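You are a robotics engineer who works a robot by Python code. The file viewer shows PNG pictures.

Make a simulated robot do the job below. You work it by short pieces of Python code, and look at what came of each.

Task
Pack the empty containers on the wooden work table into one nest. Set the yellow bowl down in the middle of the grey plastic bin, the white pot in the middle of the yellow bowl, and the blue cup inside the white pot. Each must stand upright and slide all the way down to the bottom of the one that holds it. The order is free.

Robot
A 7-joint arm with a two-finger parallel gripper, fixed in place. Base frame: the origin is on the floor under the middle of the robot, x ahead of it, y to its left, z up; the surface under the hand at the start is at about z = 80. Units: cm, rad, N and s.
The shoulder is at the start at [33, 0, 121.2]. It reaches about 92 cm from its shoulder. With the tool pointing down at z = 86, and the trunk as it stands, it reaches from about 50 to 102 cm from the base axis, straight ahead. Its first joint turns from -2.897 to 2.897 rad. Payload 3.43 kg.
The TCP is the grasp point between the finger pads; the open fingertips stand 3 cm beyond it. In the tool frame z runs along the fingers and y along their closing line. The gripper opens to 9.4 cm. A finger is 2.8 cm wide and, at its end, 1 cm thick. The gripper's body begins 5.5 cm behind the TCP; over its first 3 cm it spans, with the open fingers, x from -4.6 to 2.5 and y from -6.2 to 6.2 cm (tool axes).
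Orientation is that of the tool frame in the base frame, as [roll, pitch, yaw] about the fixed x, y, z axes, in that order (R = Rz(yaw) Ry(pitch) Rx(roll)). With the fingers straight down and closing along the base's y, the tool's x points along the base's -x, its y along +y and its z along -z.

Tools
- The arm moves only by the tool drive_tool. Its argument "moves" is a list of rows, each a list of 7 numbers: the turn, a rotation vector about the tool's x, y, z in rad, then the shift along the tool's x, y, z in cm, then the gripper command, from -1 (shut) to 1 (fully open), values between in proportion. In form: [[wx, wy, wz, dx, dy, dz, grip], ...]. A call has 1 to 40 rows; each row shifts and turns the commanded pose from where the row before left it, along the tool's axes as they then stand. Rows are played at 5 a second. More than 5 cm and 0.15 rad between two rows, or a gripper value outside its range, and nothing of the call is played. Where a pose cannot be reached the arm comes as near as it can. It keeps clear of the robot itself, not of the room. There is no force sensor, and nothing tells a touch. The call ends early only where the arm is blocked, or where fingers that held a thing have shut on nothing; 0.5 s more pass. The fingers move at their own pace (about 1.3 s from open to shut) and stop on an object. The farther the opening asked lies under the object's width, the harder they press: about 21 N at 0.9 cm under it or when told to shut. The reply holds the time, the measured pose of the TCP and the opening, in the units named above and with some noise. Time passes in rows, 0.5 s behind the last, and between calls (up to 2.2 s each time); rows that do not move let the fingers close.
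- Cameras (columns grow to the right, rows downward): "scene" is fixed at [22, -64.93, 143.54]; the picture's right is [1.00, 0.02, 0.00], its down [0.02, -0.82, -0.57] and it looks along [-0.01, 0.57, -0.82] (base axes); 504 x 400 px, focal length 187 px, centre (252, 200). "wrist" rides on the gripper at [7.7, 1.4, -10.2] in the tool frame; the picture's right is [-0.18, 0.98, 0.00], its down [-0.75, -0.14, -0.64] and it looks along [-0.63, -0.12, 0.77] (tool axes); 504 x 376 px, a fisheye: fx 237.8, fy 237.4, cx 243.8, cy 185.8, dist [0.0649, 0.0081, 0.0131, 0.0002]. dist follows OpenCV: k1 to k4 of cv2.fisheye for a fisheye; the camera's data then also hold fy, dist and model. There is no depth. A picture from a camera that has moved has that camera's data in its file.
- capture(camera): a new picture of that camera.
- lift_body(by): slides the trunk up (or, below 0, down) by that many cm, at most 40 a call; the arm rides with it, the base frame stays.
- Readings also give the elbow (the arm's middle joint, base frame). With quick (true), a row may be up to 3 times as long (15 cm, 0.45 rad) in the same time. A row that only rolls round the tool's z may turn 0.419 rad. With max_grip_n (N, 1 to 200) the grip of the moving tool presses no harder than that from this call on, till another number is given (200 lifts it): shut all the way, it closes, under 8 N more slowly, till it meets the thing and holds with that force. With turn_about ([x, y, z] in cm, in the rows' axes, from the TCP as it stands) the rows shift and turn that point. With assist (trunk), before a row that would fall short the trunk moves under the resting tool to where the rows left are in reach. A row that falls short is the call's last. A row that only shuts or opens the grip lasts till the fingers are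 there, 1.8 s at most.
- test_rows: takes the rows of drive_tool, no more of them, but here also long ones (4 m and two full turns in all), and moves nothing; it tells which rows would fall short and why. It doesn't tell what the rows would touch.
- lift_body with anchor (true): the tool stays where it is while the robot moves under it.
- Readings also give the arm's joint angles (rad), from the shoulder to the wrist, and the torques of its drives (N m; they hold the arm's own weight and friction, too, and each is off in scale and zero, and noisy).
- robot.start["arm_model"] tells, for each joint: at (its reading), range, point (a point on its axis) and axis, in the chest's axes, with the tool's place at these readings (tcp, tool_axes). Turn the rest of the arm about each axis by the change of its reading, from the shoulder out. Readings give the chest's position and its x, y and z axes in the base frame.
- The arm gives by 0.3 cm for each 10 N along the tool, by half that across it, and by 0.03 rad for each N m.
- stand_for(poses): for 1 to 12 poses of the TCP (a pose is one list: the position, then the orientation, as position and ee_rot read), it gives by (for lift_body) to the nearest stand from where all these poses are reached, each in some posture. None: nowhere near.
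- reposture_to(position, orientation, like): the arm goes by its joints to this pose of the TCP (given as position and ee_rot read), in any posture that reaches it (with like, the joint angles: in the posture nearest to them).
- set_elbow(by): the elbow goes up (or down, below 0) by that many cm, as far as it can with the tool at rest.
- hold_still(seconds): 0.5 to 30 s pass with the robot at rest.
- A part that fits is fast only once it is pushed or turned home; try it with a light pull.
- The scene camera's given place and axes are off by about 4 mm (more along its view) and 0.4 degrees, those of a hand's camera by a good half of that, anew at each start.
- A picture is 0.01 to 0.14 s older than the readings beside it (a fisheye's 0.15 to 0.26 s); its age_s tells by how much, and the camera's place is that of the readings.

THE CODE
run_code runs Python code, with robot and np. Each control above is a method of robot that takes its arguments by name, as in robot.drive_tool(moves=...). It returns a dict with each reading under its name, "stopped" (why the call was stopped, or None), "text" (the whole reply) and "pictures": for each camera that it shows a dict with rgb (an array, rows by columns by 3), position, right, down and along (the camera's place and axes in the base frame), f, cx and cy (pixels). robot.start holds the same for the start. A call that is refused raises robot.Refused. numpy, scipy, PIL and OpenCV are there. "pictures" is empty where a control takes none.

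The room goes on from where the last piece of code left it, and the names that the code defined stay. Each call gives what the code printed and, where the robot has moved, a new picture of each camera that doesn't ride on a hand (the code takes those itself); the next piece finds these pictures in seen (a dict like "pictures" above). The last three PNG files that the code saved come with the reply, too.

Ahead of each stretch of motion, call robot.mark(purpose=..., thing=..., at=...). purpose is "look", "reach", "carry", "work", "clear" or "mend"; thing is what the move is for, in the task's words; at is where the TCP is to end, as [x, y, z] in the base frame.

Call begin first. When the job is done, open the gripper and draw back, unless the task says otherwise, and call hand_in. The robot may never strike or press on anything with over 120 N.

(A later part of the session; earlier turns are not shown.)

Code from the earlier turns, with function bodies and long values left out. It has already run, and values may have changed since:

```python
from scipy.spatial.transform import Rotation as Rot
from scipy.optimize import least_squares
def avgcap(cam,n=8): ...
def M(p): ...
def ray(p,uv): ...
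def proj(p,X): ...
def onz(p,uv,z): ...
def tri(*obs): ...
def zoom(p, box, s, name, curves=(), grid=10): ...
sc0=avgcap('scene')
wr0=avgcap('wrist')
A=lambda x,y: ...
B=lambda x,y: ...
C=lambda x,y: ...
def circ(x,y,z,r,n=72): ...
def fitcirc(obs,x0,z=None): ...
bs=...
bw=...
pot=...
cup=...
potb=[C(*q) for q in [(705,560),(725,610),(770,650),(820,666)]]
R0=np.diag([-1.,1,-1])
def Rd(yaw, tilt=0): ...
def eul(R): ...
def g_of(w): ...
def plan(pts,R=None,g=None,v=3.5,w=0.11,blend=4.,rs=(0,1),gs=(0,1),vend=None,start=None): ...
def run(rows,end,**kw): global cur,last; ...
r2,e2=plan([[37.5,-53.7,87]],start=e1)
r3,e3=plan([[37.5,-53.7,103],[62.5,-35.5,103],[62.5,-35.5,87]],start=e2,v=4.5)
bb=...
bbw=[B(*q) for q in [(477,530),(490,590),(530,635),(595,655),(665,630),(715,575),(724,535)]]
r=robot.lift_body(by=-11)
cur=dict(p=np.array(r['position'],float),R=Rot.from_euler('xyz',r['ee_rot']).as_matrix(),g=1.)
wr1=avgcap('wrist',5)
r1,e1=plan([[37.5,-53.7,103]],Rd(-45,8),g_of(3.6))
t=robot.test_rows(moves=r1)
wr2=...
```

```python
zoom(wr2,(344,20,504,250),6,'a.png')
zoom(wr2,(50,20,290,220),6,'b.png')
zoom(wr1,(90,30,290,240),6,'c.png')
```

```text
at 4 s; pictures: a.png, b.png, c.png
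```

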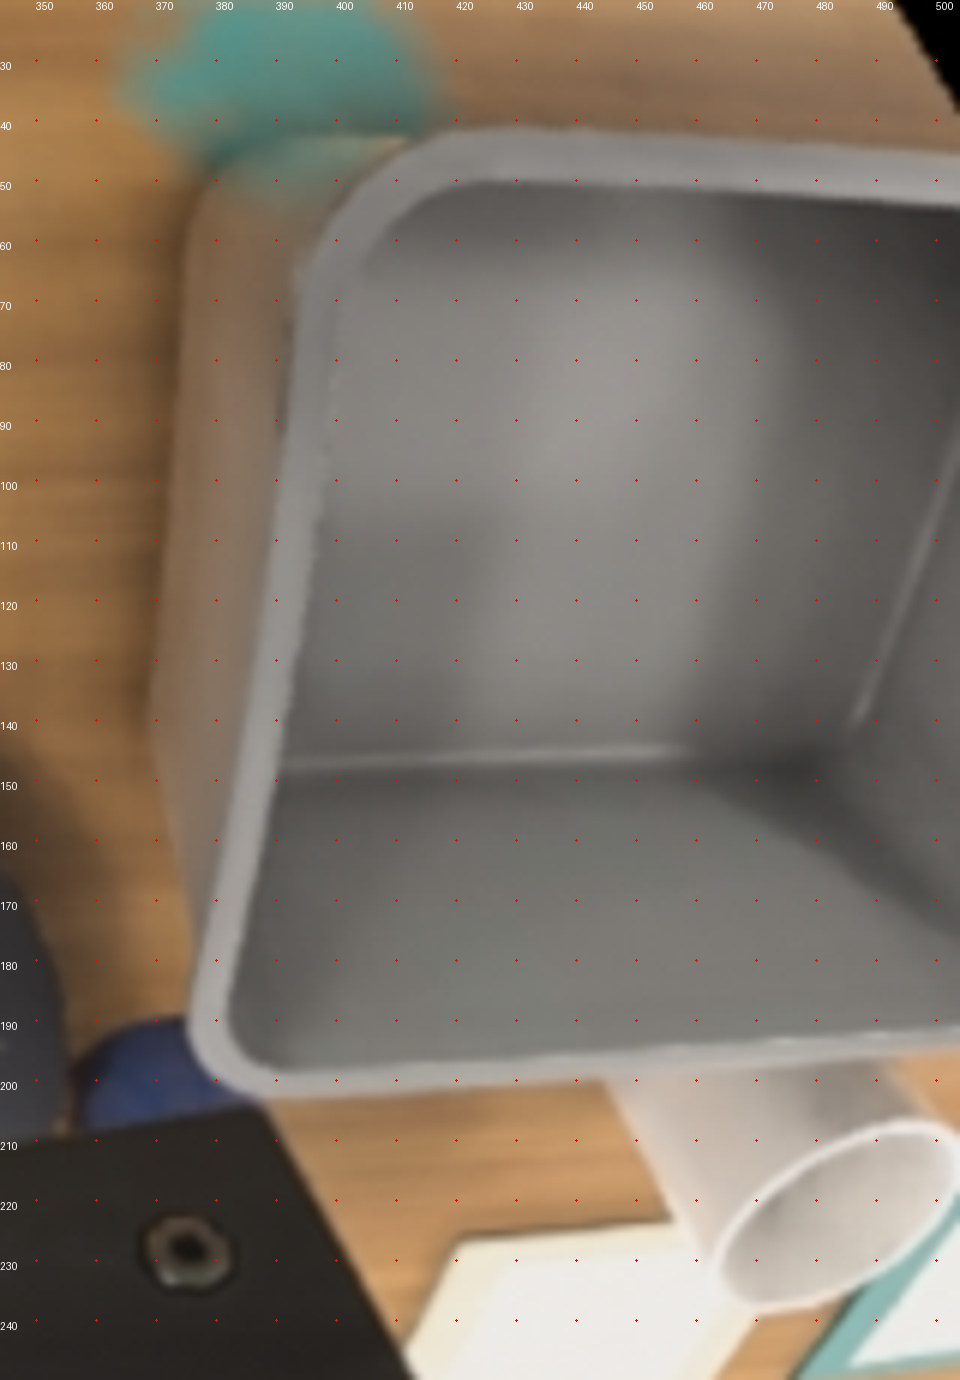

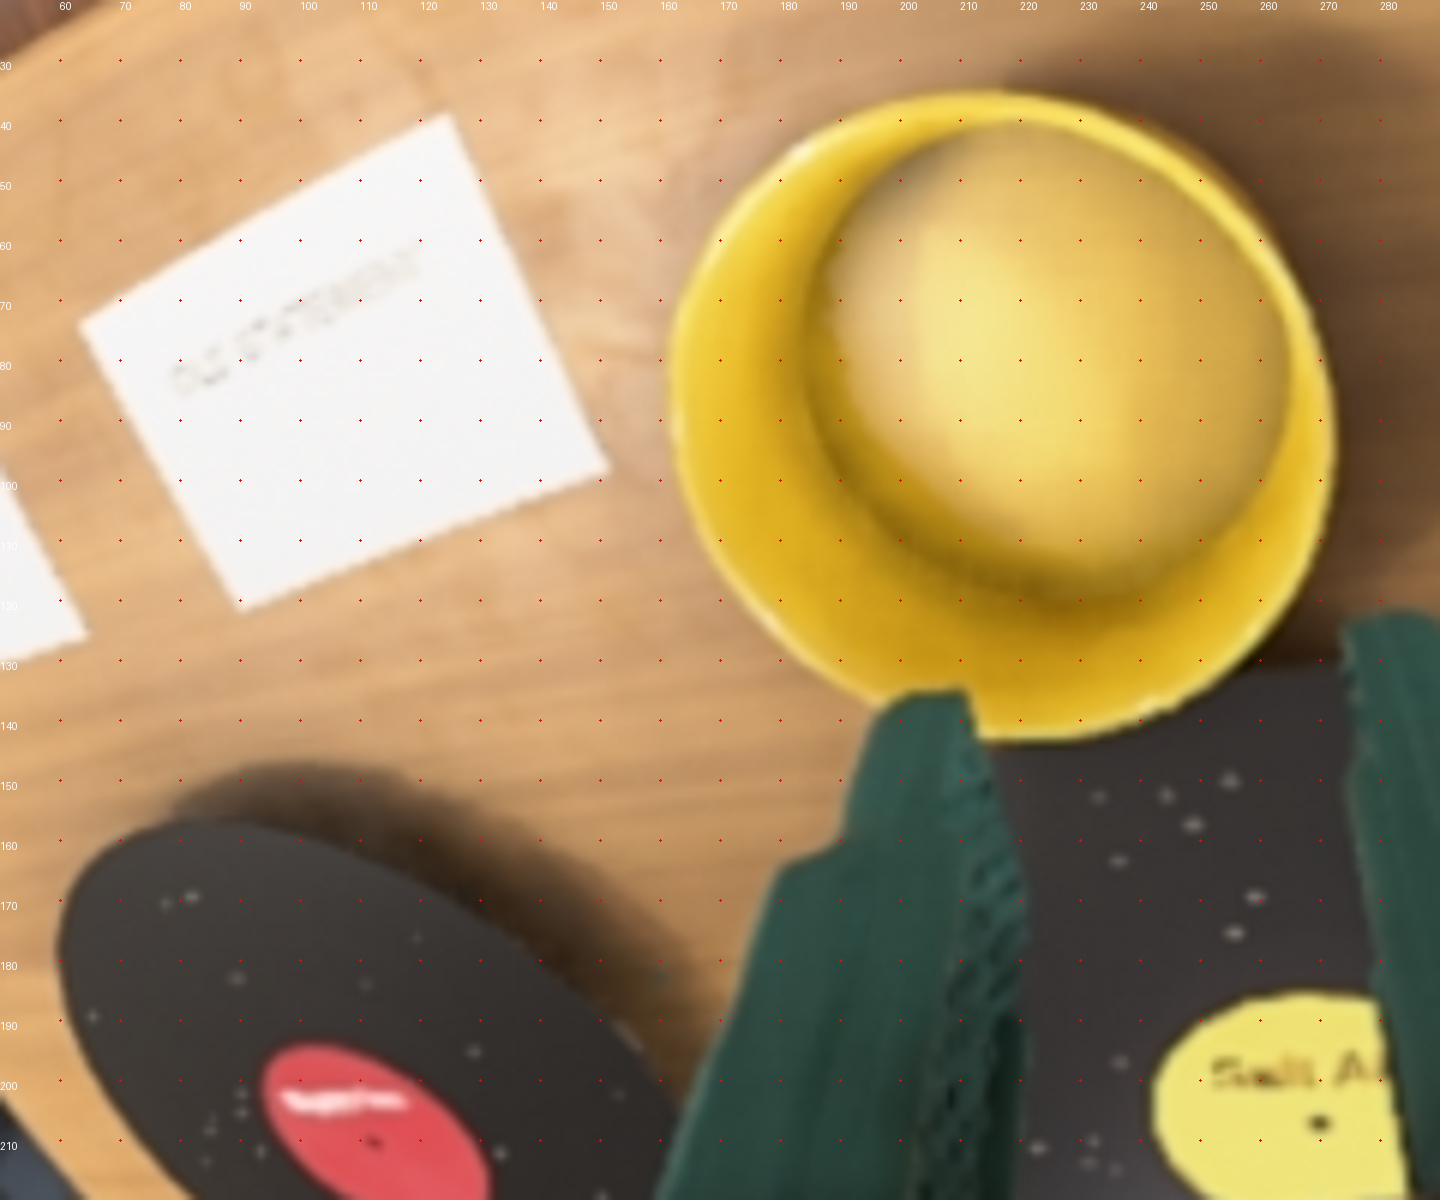

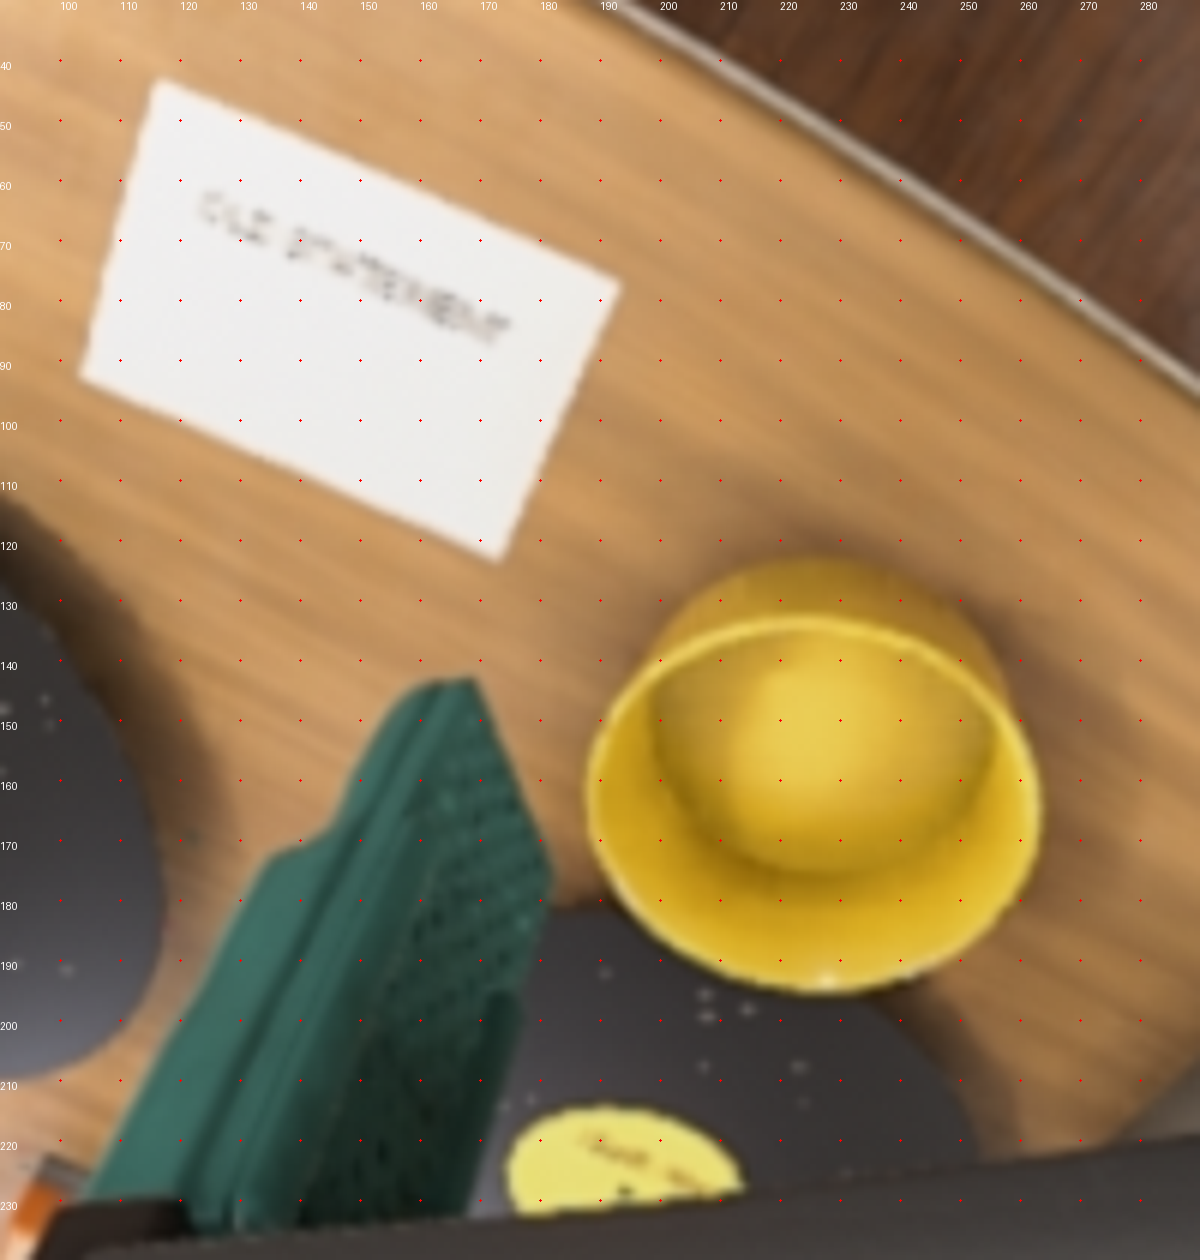

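```python
D=lambda x,y:np.array([344+x/6,20+y/6]); E=lambda x,y:np.array([50+x/6,20+y/6]); F=lambda x,y:np.array([90+x/6,30+y/6]); G=lambda x,y:np.array([x/3,y/3])
L=lambda T,qs:np.array([T(*q) for q in qs])
views=dict(s=sc0,w0=wr0,w1=wr1,w2=wr2)
pts={
 'p1':dict(s=A(324,286),w0=B(467,227),w1=F(623,284),w2=E(451,109)),
 'p2':dict(s=A(486,460),w0=B(377,421),w1=F(501,565),w2=E(613,470)),
 'p3':dict(s=A(76,595),w0=B(149,83),w1=F(157,75),w2=E(77,323)),
 'p4':dict(w0=B(81,290),w1=F(77,377),w2=E(240,615)),
 'q1':dict(w1=G(218,220),w2=G(194,379)),
 'q2':dict(w1=G(259,69),w2=G(123,242)),
 'hole':dict(s=A(1140,604),w0=B(450,896),w1=F(626,1191),w2=E(1319,1124)),
 'hole2':dict(w1=G(179,494),w2=E(374,1142)),
 'd3':dict(s=A(963,471),w0=B(489,801),w2=E(1119,861)),
 'd5':dict(s=A(878,361),w0=B(546,747),w1=F(748,1009),w2=E(1230,781)),
 'd6':dict(s=A(861,398),w0=B(516,735),w1=F(705,994),w2=E(1167,795)),
 'd7':dict(s=A(885,406),w0=B(516,754),w1=F(707,1016),w2=E(1193,825)),
}
for k,o in pts.items(): print(k,tri(*[(views[v],uv) for v,uv in o.items()]))
```

```text
p1 (array([ 17.32044043, -60.91319753,  80.06417598]), [array([ 2.3, -0.1]), array([-0.6, -1.6]), array([-0.1, -0.4]), array([-1.8, -0.6])])
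p2 (array([ 25.08355485, -67.3758489 ,  80.1884096 ]), [array([ 2.2, -0.5]), array([-0.6, -1.1]), array([-0.1, -0.5]), array([-1.4, -0.2])])
p3 (array([  7.60933276, -72.49330562,  80.05278625]), [array([ 2.7, -0.2]), array([-0.8, -1.9]), array([-0.4, -0.1]), array([-1.2, -0.4])])
p4 (array([ 15.52501971, -79.07378814,  80.02574634]), [array([-0.4, -0.6]), array([0.4, 0.8]), array([ 0. , -0.2])])
q1 (array([  9.7504344 , -83.79903176,  79.97396128]), [array([-0.3,  0.3]), array([ 0.1, -0.4])])
q2 (array([  2.51066856, -76.83230212,  79.67358165]), [array([-0.2,  0.1]), array([ 0. , -0.2])])
hole (array([ 51.23501329, -71.11329097,  83.85792408]), [array([ 2.4, -0.9]), array([-0.3, -0.9]), array([-0.1, -0.1]), array([-1.8, -0.5])])
hole2 (array([ 26.34240116, -96.88890799,  83.22972661]), [array([-0., -0.]), array([-0., -0.])])
d3 (array([ 42.8703021 , -66.3959351 ,  85.94685868]), [array([-4.3, -3.9]), array([-1.4, -2.9]), array([ 5.4, 10.1])])
d5 (array([ 42.34801957, -63.27310923,  83.70477266]), [array([ 2.1, -0.6]), array([-0.5, -1. ]), array([0.2, 0. ]), array([-2. , -0.8])])
d6 (array([ 41.38743462, -64.63052846,  83.62884609]), [array([ 2.2, -0.6]), array([-0.7, -1. ]), array([ 0.2, -0.1]), array([-2. , -0.8])])
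d7 (array([ 42.35954034, -64.86504272,  83.7800632 ]), [array([ 2.3, -0.8]), array([-0.6, -1.2]), array([0.1, 0.1]), array([-2. , -0.8])])
at 4 s; pictures: none, as the robot has not moved
```

```python
pts['d3']['w2']=E(1235,933)
rings={'bowl':dict(s=np.array(bs),w0=np.array(bw),
   w1=L(F,[(810,614),(920,637),(1010,710),(1043,810),(1010,905),(930,972),(825,995),(710,970),(622,900),(585,800),(620,700),(700,637)]),
   w2=L(E,[(980,90),(1120,117),(1290,272),(1336,440),(1300,590),(1200,693),(1040,742),(830,682),(720,570),(668,390),(705,235),(830,122)])),
 'pot':dict(s=np.array(pot),w2=L(D,[(910,1118),(830,1143),(750,1200),(717,1265),(735,1302),(780,1313),(850,1287),(920,1238),(955,1140)]))}
ring0={'bowl':[32.8,-58.5,86.5,7],'pot':[76.7,-45.5,90,4]}
binO=dict(s=L(C,[(145,405),(200,467),(330,570),(470,685),(555,745),(610,712),(680,590),(770,432),(801,360),(750,285),(620,207),(480,123),(420,102),(360,140),(260,250),(175,350)]),
  w2=L(D,[(940,154),(750,138),(520,126),(400,152),(312,255),(288,430),(252,680),(210,900),(188,1020),(215,1077),(300,1101),(500,1086),(800,1062),(940,1048)]),
  w0=L(B,[(768,1003),(860,912),(950,828),(1010,798),(1060,817),(1110,853)]))
binI=dict(s=L(C,[(168,405),(250,485),(400,602),(555,720),(600,688),(680,553),(782,360),(740,300),(620,225),(480,141),(420,122)]),
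  w2=L(D,[(940,206),(750,193),(520,180),(420,197),(320,500),(285,720),(245,930),(227,1020),(300,1071),(500,1058),(800,1036),(940,1025)]))
binF=dict(s=L(C,[(370,255),(480,330),(585,405),(565,490),(510,575),(462,648)]),w2=L(D,[(300,766),(480,757),(660,751),(860,715),(905,575),(950,445)]))
def corr(k,v):
    p=dict(views[k]);m=M(p)
    c=v['sc'] if k.startswith('s') else v['wr']+v['f_'+k]
    m2=m@Rot.from_rotvec(c[:3]).as_matrix()
    p['position']=p['position']+m@c[3:];p['right'],p['down'],p['along']=m2.T
    return p
def sdbox(Q,c,a,hl,hw,r):
    q=(Q[:,:2]-c)@np.array([[np.cos(a),-np.sin(a)],[np.sin(a),np.cos(a)]])
    d=np.abs(q)-[hl-r,hw-r]
    return np.linalg.norm(np.maximum(d,0),axis=1)+np.minimum(d.max(1),0)-r
def pxres(p,uv,z,fn):
    f0=fn(onz(p,uv,z));fx=fn(onz(p,uv+[.2,0],z));fy=fn(onz(p,uv+[0,.2],z))
    return f0/(np.hypot(fx-f0,fy-f0)/.2+1e-9)
def bundle(extra=None,ev={}):
    v0={'sc':np.zeros(6),'wr':np.zeros(6),'tz':[80.],'bin':[57.7,-40.4,.785,92,11.5,9,2.5,.7],'binF':[10,7.5,80.4]}
    for k in views:
        if not k.startswith('s'): v0['f_'+k]=np.zeros(6)
    for k,o in pts.items(): v0['P'+k]=tri(*[(views[v],uv) for v,uv in o.items()])[0]
    for k in rings: v0[k]=ring0[k]
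    v0.update(ev)
    keys=list(v0);idx=np.cumsum([0]+[len(v0[k]) for k in keys])
    un=lambda x:{k:x[idx[i]:idx[i+1]] for i,k in enumerate(keys)}
    def f(x,parts=False):
        v=un(x);cs={k:corr(k,v) for k in views};r={}
        r['sc']=v['sc']/[.006,.006,.006,.35,.35,.6]*.5;r['wr']=v['wr']/[.004,.004,.004,.18,.18,.3]*.5
        for k in views:
            if not k.startswith('s'): r['f'+k]=v['f_'+k]/[.0012,.0012,.0012,.05,.05,.05]*.5
        for k,o in pts.items():
            r[k]=np.concatenate([proj(cs[c],v['P'+k])[0]-uv for c,uv in o.items()]+([[(v['P'+k][2]-v['tz'][0])*10]] if k[0] in 'pq' else []))
        for k,o in rings.items():
            q=v[k]
            for c,uv in o.items(): r[k+c]=pxres(cs[c],uv,q[2],lambda Q:np.hypot(*(Q[:,:2]-q[:2]).T)-q[3])
        b=v['bin'];bf=v['binF']
        for c,uv in binO.items(): r['bo'+c]=pxres(cs[c],uv,b[3],lambda Q:sdbox(Q,b[:2],b[2],b[4],b[5],b[6]))
        for c,uv in binI.items(): r['bi'+c]=pxres(cs[c],uv,b[3],lambda Q:sdbox(Q,b[:2],b[2],b[4],b[5],b[6])+b[7])
        for c,uv in binF.items(): r['bf'+c]=pxres(cs[c],uv,bf[2],lambda Q:sdbox(Q,b[:2],b[2],bf[0],bf[1],.5))
        r['bfz']=np.array([(bf[2]-v['tz'][0]-.35)/.2*.5])
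        if extra: r.update(extra(v,cs))
        return r if parts else np.concatenate(list(r.values()))
    s=least_squares(f,np.concatenate([np.array(v0[k],float) for k in keys]),loss='soft_l1',x_scale='jac',max_nfev=40)
    v=un(s.x);sd=un(np.sqrt(np.diag(np.linalg.pinv(s.jac.T@s.jac)))*.5)
    for k in keys:
        if k[0]!='P' and k[:2]!='f_': print(k,np.round(v[k],3),'+-',np.round(sd[k],3))
    print({k:round(float(np.sqrt(np.mean(x**2))),2) for k,x in f(s.x,True).items()})
    return v
np.set_printoptions(suppress=True,linewidth=160)
V=bundle()
cs={k:corr(k,V) for k in views}
print('bowl floor',fitcirc([(cs['s'],bb)],[33,-58,81,6],80.4))
print('bowl foot',np.hypot(*(onz(cs['w1'],L(F,[(700,598),(760,565),(820,555),(890,568),(950,605)]),80)[:,:2]-V['bowl'][:2]).T))
print('pot foot',np.hypot(*(onz(cs['s'],potb,80)[:,:2]-V['pot'][:2]).T))
for z in (89,90,91,92,93): print(fitcirc([(cs['s'],cup)],[70,-60,90,4],z))
print(onz(cs['s'],[C(617,905),C(630,875)],80),onz(cs['w2'],L(D,[(75,1085),(100,1040),(150,1020),(180,1015)]),80))
```

```text
code9:54: RuntimeWarning: invalid value encountered in sqrt
  v=un(s.x);sd=un(np.sqrt(np.diag(np.linalg.pinv(s.jac.T@s.jac)))*.5)
sc [ 0.004  0.007 -0.005  0.035  0.295 -0.063] +- [0.004 0.004 0.003 0.23  0.27  0.29 ]
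wr [ 0.008 -0.002 -0.004  0.027  0.054  0.046] +- [0.003 0.003 0.003 0.146 0.167 0.205]
tz [80.016] +- [0.293]
bin [ 59.975 -39.308   0.789  89.949  13.262  10.156   3.04    0.832] +- [0.298 0.263 0.005 0.316 0.147 0.091 0.1   0.026]
binF [2124.957    5.546   83.069] +- [  nan 0.235 0.536]
bowl [ 33.321 -58.646  85.277   7.13 ] +- [0.124 0.135 0.271 0.042]
pot [ 78.251 -45.131  89.568   4.022] +- [0.489 0.276 0.364 0.052]
{'sc': 0.38, 'wr': 0.46, 'fw0': 0.2, 'fw1': 0.23, 'fw2': 0.22, 'p1': 0.21, 'p2': 0.23, 'p3': 0.23, 'p4': 0.14, 'q1': 0.17, 'q2': 0.1, 'hole': 0.13, 'hole2': 0.2, 'd3': 0.09, 'd5': 0.1, 'd6': 0.15, 'd7': 0.16, 'bowls': 0.32, 'bowlw0': 0.35, 'bowlw1': 0.28, 'bowlw2': 0.27, 'pots': 0.45, 'potw2': 0.69, 'bos': 0.71, 'bow2': 0.41, 'bow0': 0.47, 'bis': 0.7, 'biw2': 0.23, 'bfs': 7.79, 'bfw2': 14.72, 'bfz': 6.76}
bowl floor (array([ 33.27, -58.66,  80.4 ,   5.79]), np.float64(0.095))
bowl foot [6.35662215 6.49471678 6.57889364 6.55095238 6.42374129]
pot foot [3.81759773 3.99581397 3.98030868 3.79585851]
(array([ 67.06, -60.16,  89.  ,   3.51]), np.float64(0.06))
(array([ 66.24, -60.26,  90.  ,   3.44]), np.float64(0.059))
(array([ 65.41, -60.35,  91.  ,   3.38]), np.float64(0.058))
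(array([ 64.58, -60.44,  92.  ,   3.31]), np.float64(0.057))
(array([ 63.75, -60.54,  93.  ,   3.25]), np.float64(0.056))
[[ 64.26722968 -58.89263033  80.        ]
 [ 65.284882   -57.75463675  80.        ]] [[ 64.90505414 -61.51896409  80.        ]
 [ 63.9670451  -59.79076223  80.        ]
 [ 64.51743645 -58.22297167  80.        ]
 [ 65.08588062 -57.45857223  80.        ]]
at 4 s; pictures: none, as the robot has not moved
```

```python
binF_=binF;binF={}
V=bundle()
cs={k:corr(k,V) for k in views}
b=V['bin'];Rb=np.array([[np.cos(b[2]),-np.sin(b[2])],[np.sin(b[2]),np.cos(b[2])]])
for c,uv in binF_.items(): print(c,((onz(cs[c],uv,80.3)[:,:2]-b[:2])@Rb).round(2).tolist())
print('bowl floor',fitcirc([(cs['s'],bb)],[33,-58,81,6],80.4))
print('bowl foot',np.hypot(*(onz(cs['w1'],L(F,[(700,598),(760,565),(820,555),(890,568),(950,605)]),80)[:,:2]-V['bowl'][:2]).T))
fl1=L(F,[(650,700),(665,780),(720,842),(820,875),(910,855),(975,795),(997,745)])
fl2=L(E,[(803,340),(830,480),(900,570),(1060,635),(1170,610),(1265,500),(1292,380),(830,230),(900,155)])
print('floor',fitcirc([(cs['s'],bb),(cs['w1'],fl1),(cs['w2'],fl2),(cs['w0'],bbw)],[33,-58,81,6]))
q=V['bowl']
zoom(cs['w1'],(175,110,275,205),10,'a.png',[circ(*q),circ(q[0],q[1],80,6.0)])
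zoom(cs['w2'],(150,25,285,150),8,'b.png',[circ(*q),circ(q[0],q[1],80,6.0)])
```

```text
sc [ 0.     0.009 -0.007  0.013  0.123  0.158] +- [0.004 0.004 0.003 0.232 0.253 0.287]
wr [ 0.005 -0.001 -0.001 -0.014  0.047  0.038] +- [0.002 0.003 0.003 0.145 0.166 0.202]
tz [79.951] +- [0.292]
bin [ 59.601 -39.484   0.786  90.46   13.071   9.999   2.975   0.82 ] +- [0.293 0.256 0.004 0.308 0.143 0.088 0.095 0.024]
binF [ 549.623 -154.837   80.301] +- [0.      nan 0.354]
bowl [ 33.385 -58.64   85.383   7.113] +- [0.122 0.134 0.27  0.042]
pot [ 77.859 -45.227  89.978   3.994] +- [0.487 0.267 0.356 0.051]
{'sc': 0.39, 'wr': 0.27, 'fw0': 0.24, 'fw1': 0.25, 'fw2': 0.13, 'p1': 0.15, 'p2': 0.21, 'p3': 0.24, 'p4': 0.13, 'q1': 0.22, 'q2': 0.11, 'hole': 0.09, 'hole2': 0.14, 'd3': 0.08, 'd5': 0.11, 'd6': 0.15, 'd7': 0.16, 'bowls': 0.31, 'bowlw0': 0.38, 'bowlw1': 0.29, 'bowlw2': 0.31, 'pots': 0.43, 'potw2': 0.72, 'bos': 0.57, 'bow2': 0.32, 'bow0': 0.54, 'bis': 0.69, 'biw2': 0.21, 'bfz': 0.0}
s [[10.98, 5.96], [11.03, -0.45], [10.89, -6.24], [5.63, -7.52], [-0.46, -7.54], [-5.37, -7.53]]
w2 [[-6.79, -7.81], [-1.37, -7.74], [4.5, -7.73], [11.19, -6.69], [10.88, -2.31], [10.88, 1.39]]
bowl floor (array([ 33.37, -58.65,  80.4 ,   5.78]), np.float64(0.096))
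bowl foot [6.30899205 6.43560013 6.51549216 6.48917225 6.37246321]
floor (array([ 33.42, -58.75,  80.63,   5.87]), np.float64(0.243))
at 4 s; pictures: a.png, b.png
```

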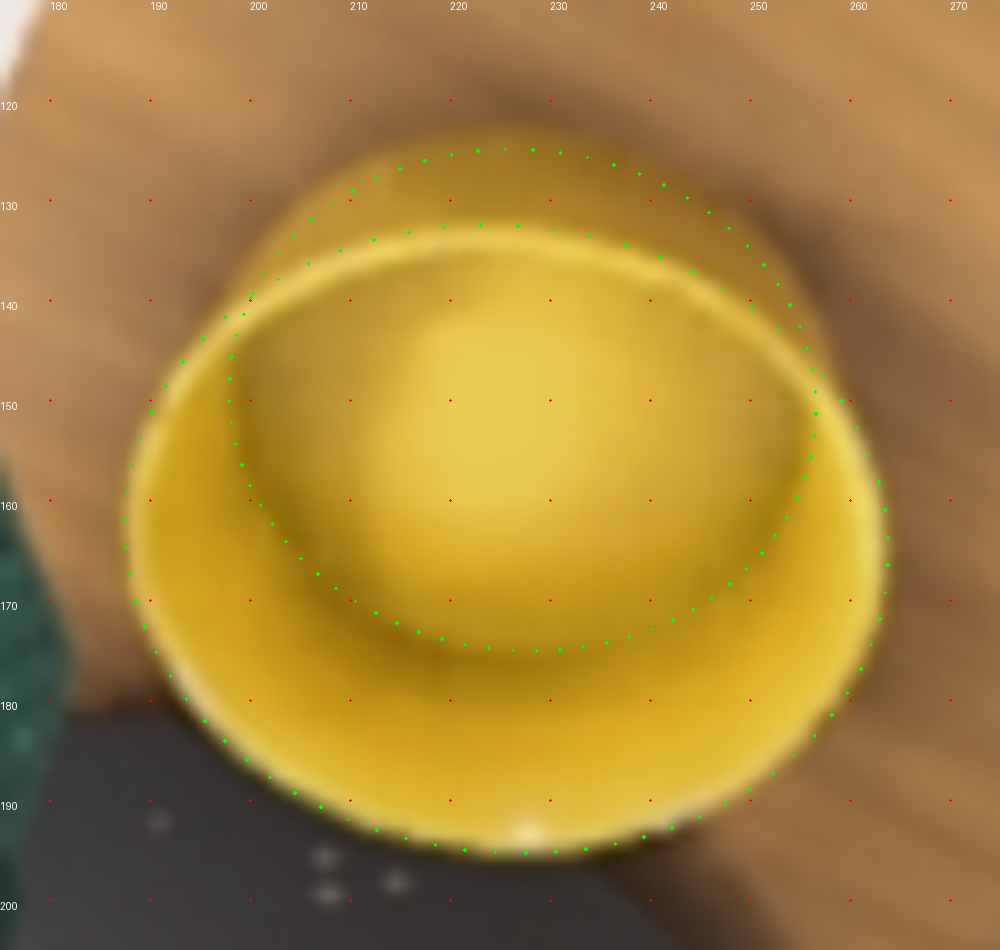

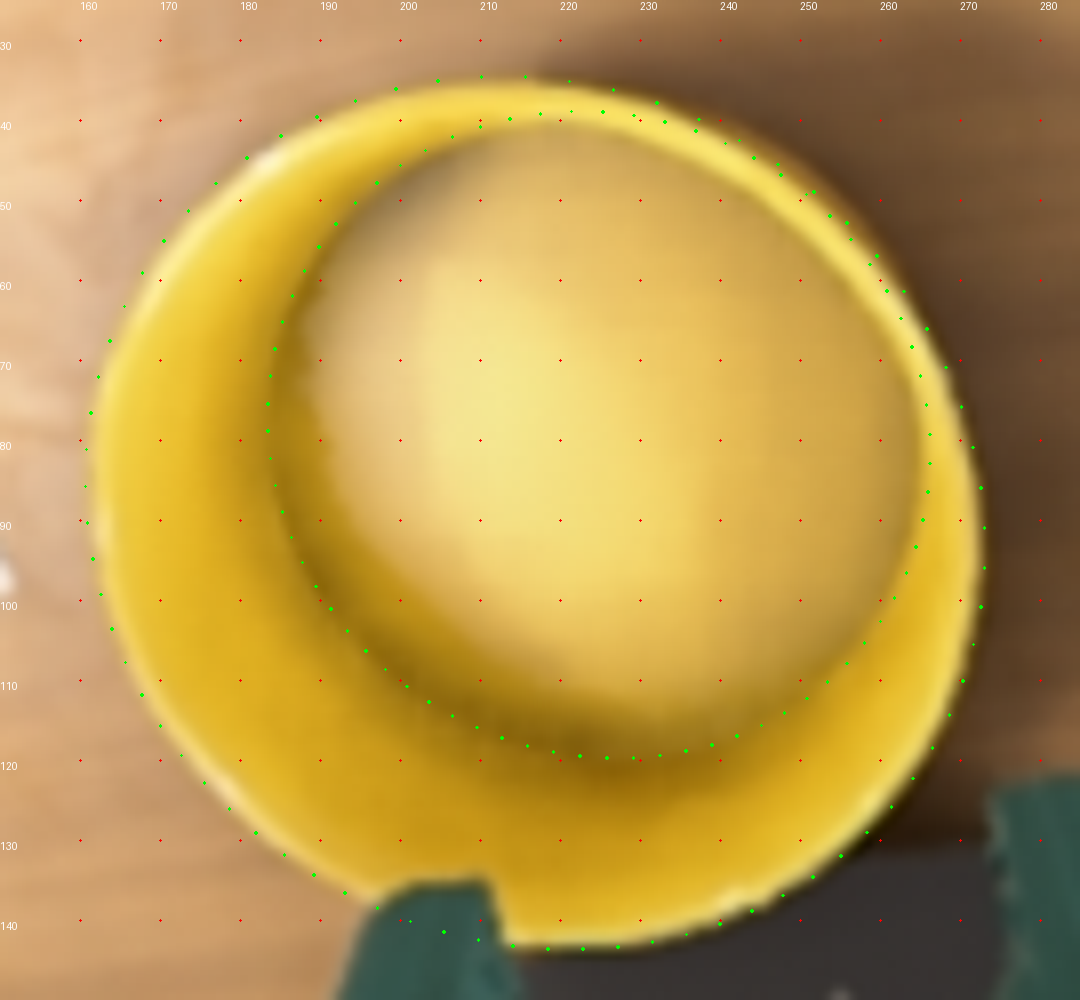

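```python
rec_s=L(A,[(1030,193),(920,216),(830,290),(775,430),(768,540),(790,700),(1150,220),(1260,280)])
rec_w=L(G,[(880,396),(980,440),(1045,515),(1066,600)])
print('record',fitcirc([(cs['s'],rec_s),(cs['w2'],rec_w)],[51,-71,83.8,14],V['Phole'][2]),V['Phole'])
u45=np.array([np.cos(np.pi/4),np.sin(np.pi/4),0])
gb=np.r_[V['bowl'][:2],86.2]+6.97*u45
robot.mark(purpose='reach',thing='yellow bowl',at=gb.tolist())
rows,e=plan([gb+[0,0,6]+.6*u45,gb],v=3.0)
run(rows,e)
robot.capture(camera='wrist');wr3=avgcap('wrist',3)
views['w3']=wr3;V['f_w3']=np.zeros(6)
def tool(X,st=None):
    st=st or cur; return st['p']+np.atleast_2d(X)@st['R'].T
w=last['finger_gap']/2
zoom(corr('w3',V),(0,0,504,376),3,'a.png',[circ(*V['bowl']),tool([[x,s*w,z] for s in(-1,1) for x in (-1.4,0,1.4) for z in (0,3)])],grid=20)
```

```text
record (array([ 51.52, -71.2 ,  83.26,  14.9 ]), np.float64(0.115)) [ 51.66644079 -71.336363    83.25999887]
time_s: 6.9
position: [38.28, -53.82, 86.18]
ee_rot: [-3.0, 0.002, 2.349]
finger_gap: 3.52
joint angles: [0.613, 1.414, 1.546, 1.904, 1.733, 1.506, 1.424]
joint torques: [1.3, 18.91, -9.01, -0.19, 1.1, -0.65, -0.19]
elbow: [60.51, -24.2, 104.48]
joints allow a turn about the tool's z of: [1.571, -4.538]
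trunk travel left (down, up): [-29.7, 31.3]
chest position: [33.07, 0.01, 110.19]
chest axes: [[1.0, -0.0001, -0.0001], [0.0001, 1.0, 0.0], [0.0001, 0.0, 1.0]]
err [-0.03 -0.11 -0.02] [-0.003 -0.    -0.007] stopped None
at 7 s; pictures: scene, a.png
```

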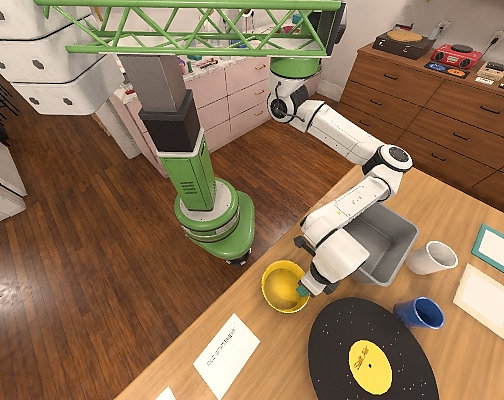

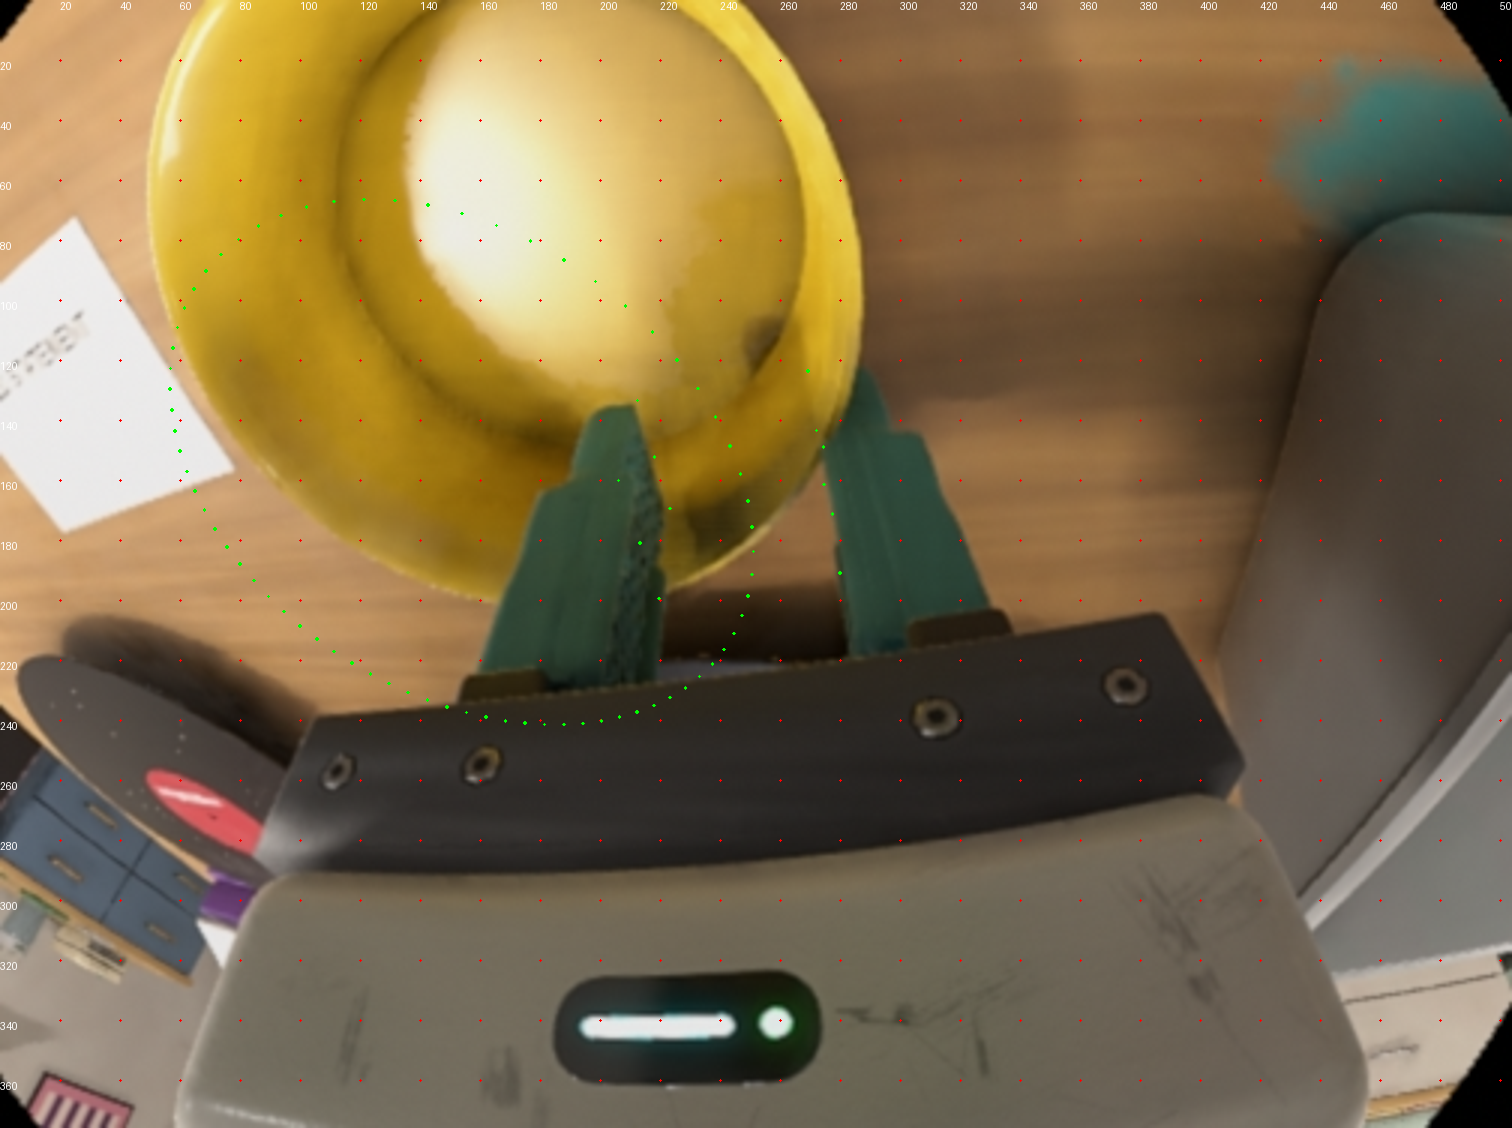

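```python
sc3=avgcap('scene',5);views['s3']=sc3
wr3=avgcap('wrist',3);views['w3']=wr3
def boxpts(b,inset=0,n=12):
    hl,hw,r=b[4]-inset,b[5]-inset,b[6]-inset;P=[]
    for sx,sy,a0 in[(1,1,0),(-1,1,90),(-1,-1,180),(1,-1,270)]:
        for a in np.radians(np.linspace(a0,a0+90,5)): P.append([sx*(hl-r)+r*np.cos(a),sy*(hw-r)+r*np.sin(a)])
    for t in np.linspace(-1,1,n):
        P+= [[t*(hl-r),hw],[t*(hl-r),-hw],[hl,t*(hw-r)],[-hl,t*(hw-r)]]
    Rb=np.array([[np.cos(b[2]),-np.sin(b[2])],[np.sin(b[2]),np.cos(b[2])]])
    P=np.array(P)@Rb.T+b[:2];return np.c_[P,np.full(len(P),b[3])]
zoom(corr('s3',V),(240,180,475,400),6,'a.png',[circ(*V['bowl']),circ(*V['pot'],n=24),boxpts(V['bin']),circ(51.52,-71.2,83.26,14.9),circ(66,-60.3,90.3,3.42,24)])
b3=L(G,[(180,20),(150,130),(150,250),(180,360),(250,468),(350,555),(480,600),(690,585),(770,525),(830,435),(862,330),(855,210),(815,100),(760,15)])
print(fitcirc([(corr('w3',V),b3)],[31,-55,85.4,7],85.38))
```

```text
(array([ 32.07, -53.77,  85.38,   7.1 ]), np.float64(0.097))
at 7 s; pictures: a.png
```

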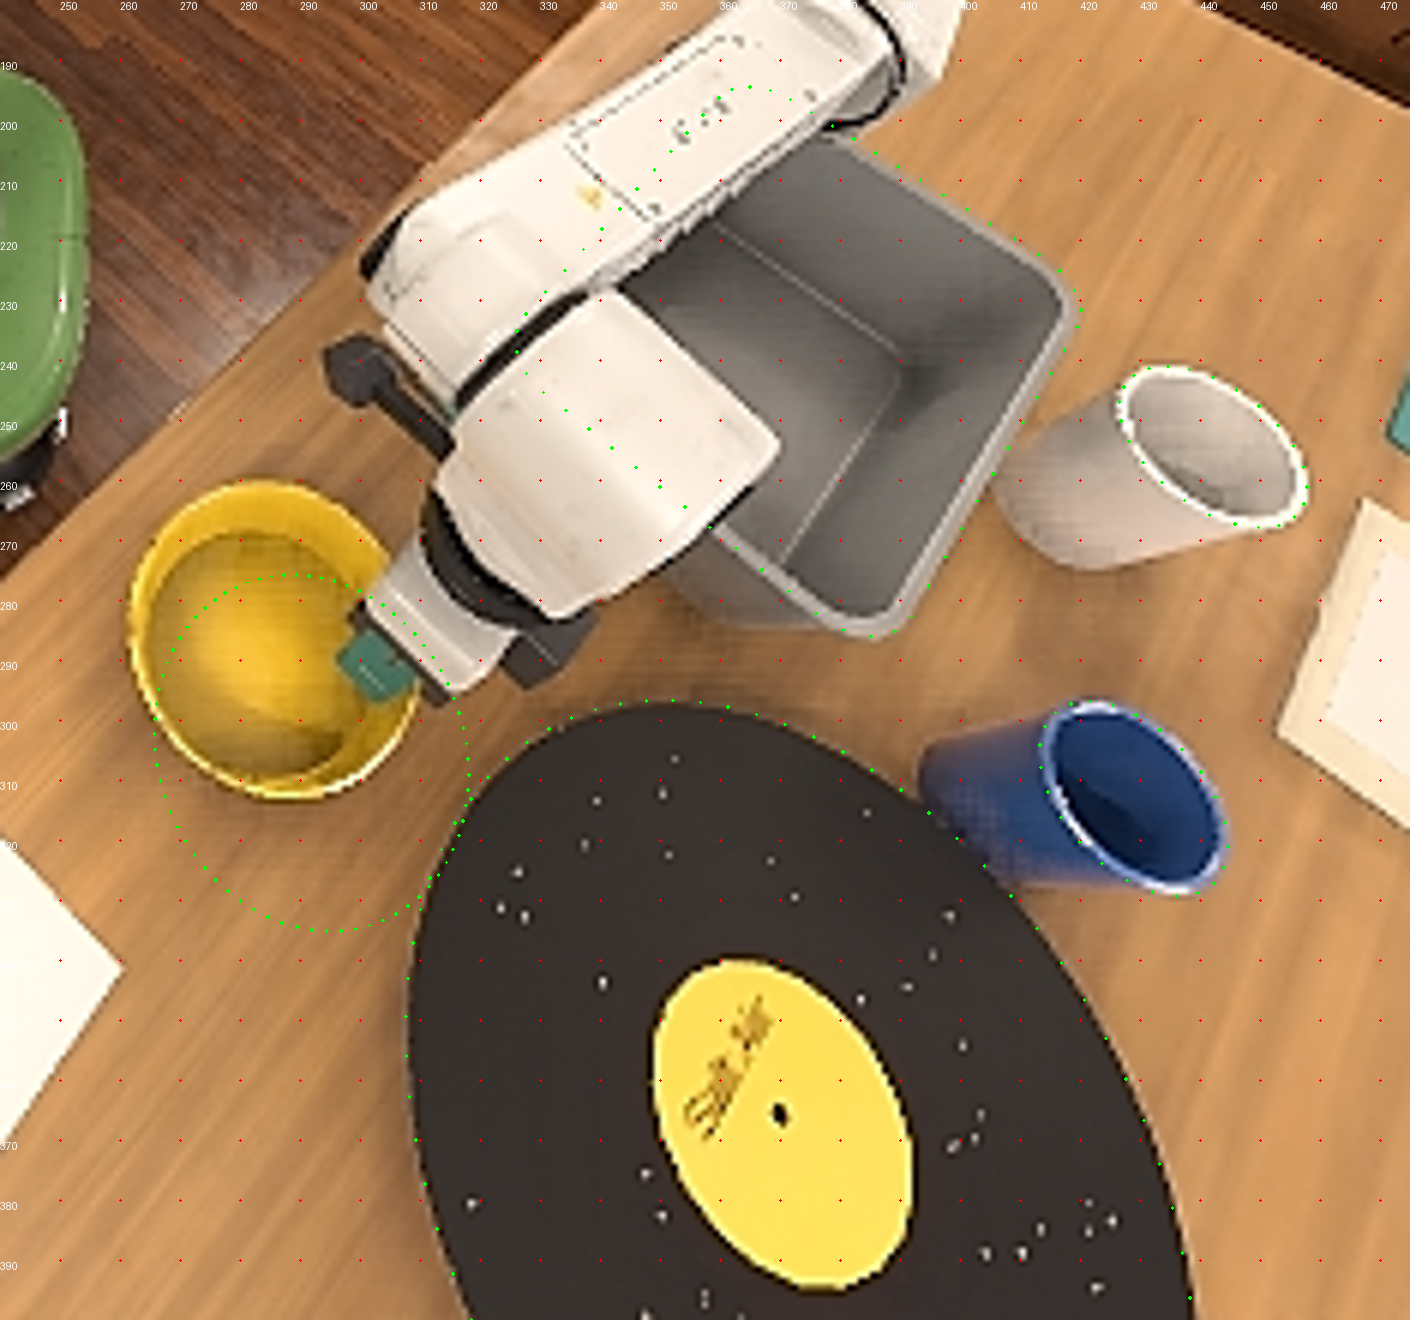

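```python
H=lambda x,y:np.array([240+x/6,180+y/6])
b3s=L(H,[(260,480),(190,500),(142,560),(128,635),(150,715),(210,778),(295,801),(365,778),(410,720),(330,498),(380,540)])
q,res=fitcirc([(corr('w3',V),b3),(corr('s3',V),b3s)],[31,-55,85.4,7]);print(q,res)
xt=np.array([-u45[0],u45[1],0])
cb=np.r_[q[:2],86.2]
gb=cb+6.97*u45
robot.mark(purpose='mend',thing='yellow bowl',at=gb.tolist())
rows,e=plan([cb-3.6*xt+5.8*u45,cb-2*xt+6.65*u45,gb],v=1.6,blend=1)
run(rows,e)
robot.capture(camera='wrist');views['w4']=avgcap('wrist',3);V['f_w4']=np.zeros(6)
zoom(corr('w4',V),(0,0,504,376),3,'a.png',[circ(*q)],grid=20)
```

```text
[ 32.09 -53.94  85.27   7.14] 0.104
time_s: 8.3
position: [36.91, -49.01, 86.01]
ee_rot: [-2.999, 0.0, 2.352]
finger_gap: 3.5
joint angles: [0.538, 1.403, 1.573, 2.098, 1.758, 1.517, 1.302]
joint torques: [1.09, 17.76, -9.13, -0.27, 1.12, -0.42, -0.1]
elbow: [62.57, -21.99, 104.16]
joints allow a turn about the tool's z of: [1.745, -4.363]
trunk travel left (down, up): [-29.7, 31.3]
chest position: [33.07, 0.01, 110.19]
chest axes: [[1.0, 0.0, -0.0001], [0.0, 1.0, 0.0001], [0.0001, -0.0001, 1.0]]
err [-0.11  0.   -0.19] [-0.002  0.002 -0.004] stopped None
at 8 s; pictures: scene, a.png
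```

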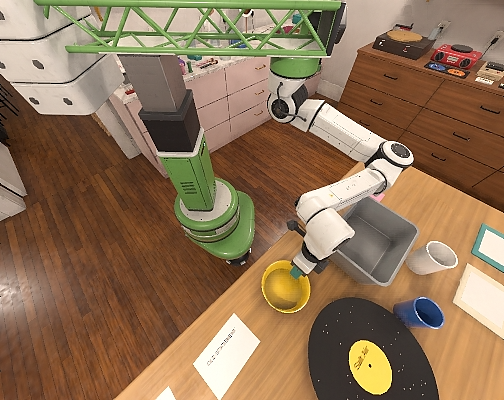

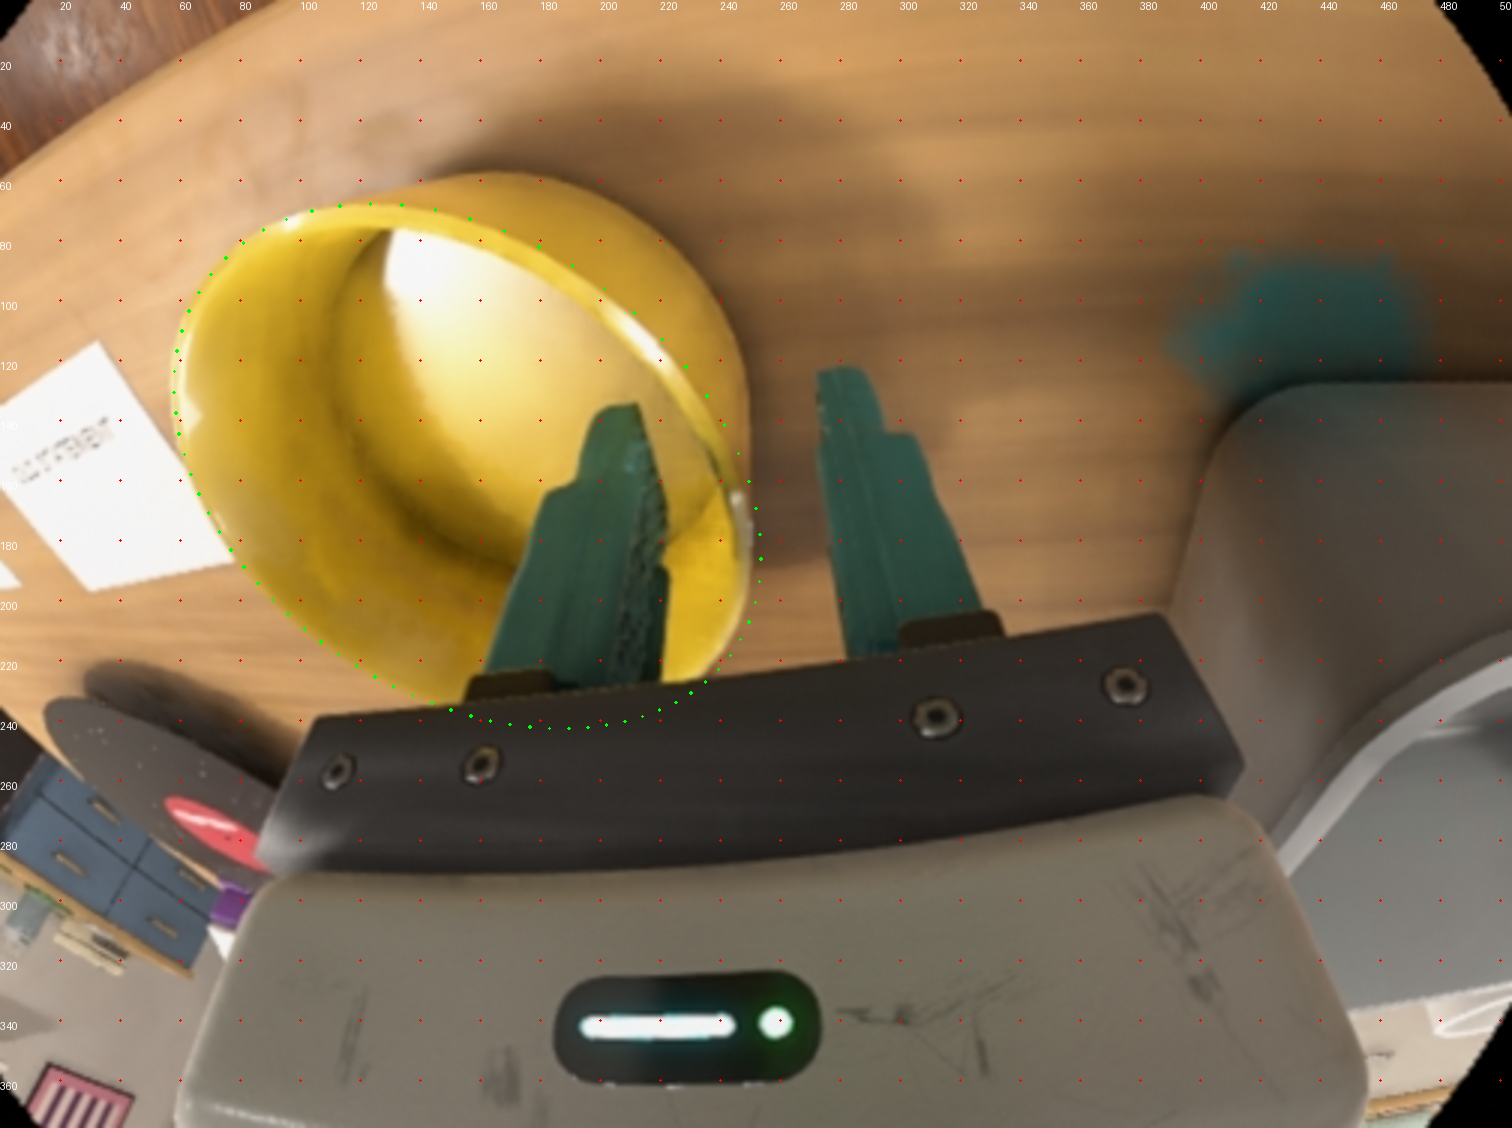

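```python
robot.mark(purpose='reach',thing='yellow bowl',at=gb.tolist())
run([[0,0,0,0,0,0,-1]],dict(cur,g=-1.))
grip_bowl=dict(p=np.array(last['position']),R=Rot.from_euler('xyz',last['ee_rot']).as_matrix())
def snap(k,n=3):
    robot.capture(camera='wrist');views[k]=avgcap('wrist',n);V['f_'+k]=np.zeros(6);return corr(k,V)
p=snap('w5');zoom(p,(0,0,504,376),3,'a.png',[circ(*q)],grid=20)
if 0.08<last['finger_gap']<1.0:
    pb=np.r_[V['bin'][:2],100.0]+6.9*u45
    robot.mark(purpose='carry',thing='yellow bowl',at=pb.tolist())
    rows,e=plan([np.r_[gb[:2],101.0],pb],v=3.2,blend=6)
    t=robot.test_rows(moves=rows);print(t['text'])
    run(rows,e)
    def meas(): return dict(p=np.array(last['position']),R=Rot.from_euler('xyz',last['ee_rot']).as_matrix())
    def carried(X,g0): return tool((X-g0['p'])@g0['R'],meas())
    p=snap('w6');zoom(p,(0,0,504,376),3,'b.png',[carried(circ(*q),grip_bowl),boxpts(V['bin']),circ(*V['pot'],n=24)],grid=20)
```

```text
time_s: 9.3
position: [36.81, -49.04, 85.96]
ee_rot: [-3.001, 0.002, 2.354]
finger_gap: 0.63
joint angles: [0.539, 1.405, 1.574, 2.096, 1.756, 1.518, 1.299]
joint torques: [1.64, 18.79, -9.43, -0.5, 1.15, -0.46, -0.13]
elbow: [62.65, -21.9, 103.79]
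joints allow a turn about the tool's z of: [1.745, -4.363]
trunk travel left (down, up): [-29.7, 31.3]
chest position: [33.07, 0.01, 110.19]
chest axes: [[1.0, 0.0, -0.0001], [0.0, 1.0, 0.0001], [0.0001, -0.0001, 1.0]]
err [-0.21 -0.03 -0.24] [-0.002 -0.001 -0.002] stopped None
every row is in reach
time_s: 13.1
position: [64.59, -34.67, 99.75]
ee_rot: [-3.003, 0.002, 2.354]
finger_gap: 0.61
joint angles: [-0.115, 1.6, 1.286, 2.08, 1.354, 1.672, 1.932]
joint torques: [1.59, 18.72, -9.86, -2.29, 1.2, -0.61, -0.11]
elbow: [70.21, 0.59, 112.44]
joints allow a turn about the tool's z of: [1.047, -4.363]
trunk travel left (down, up): [-29.7, 31.3]
chest position: [33.08, 0.02, 110.19]
chest axes: [[1.0, 0.0001, -0.0002], [-0.0001, 1.0, 0.0], [0.0002, 0.0, 1.0]]
err [ 0.11 -0.06 -0.25] [-0.001 -0.002 -0.002] stopped None
at 13 s; pictures: scene, a.png, b.png
```

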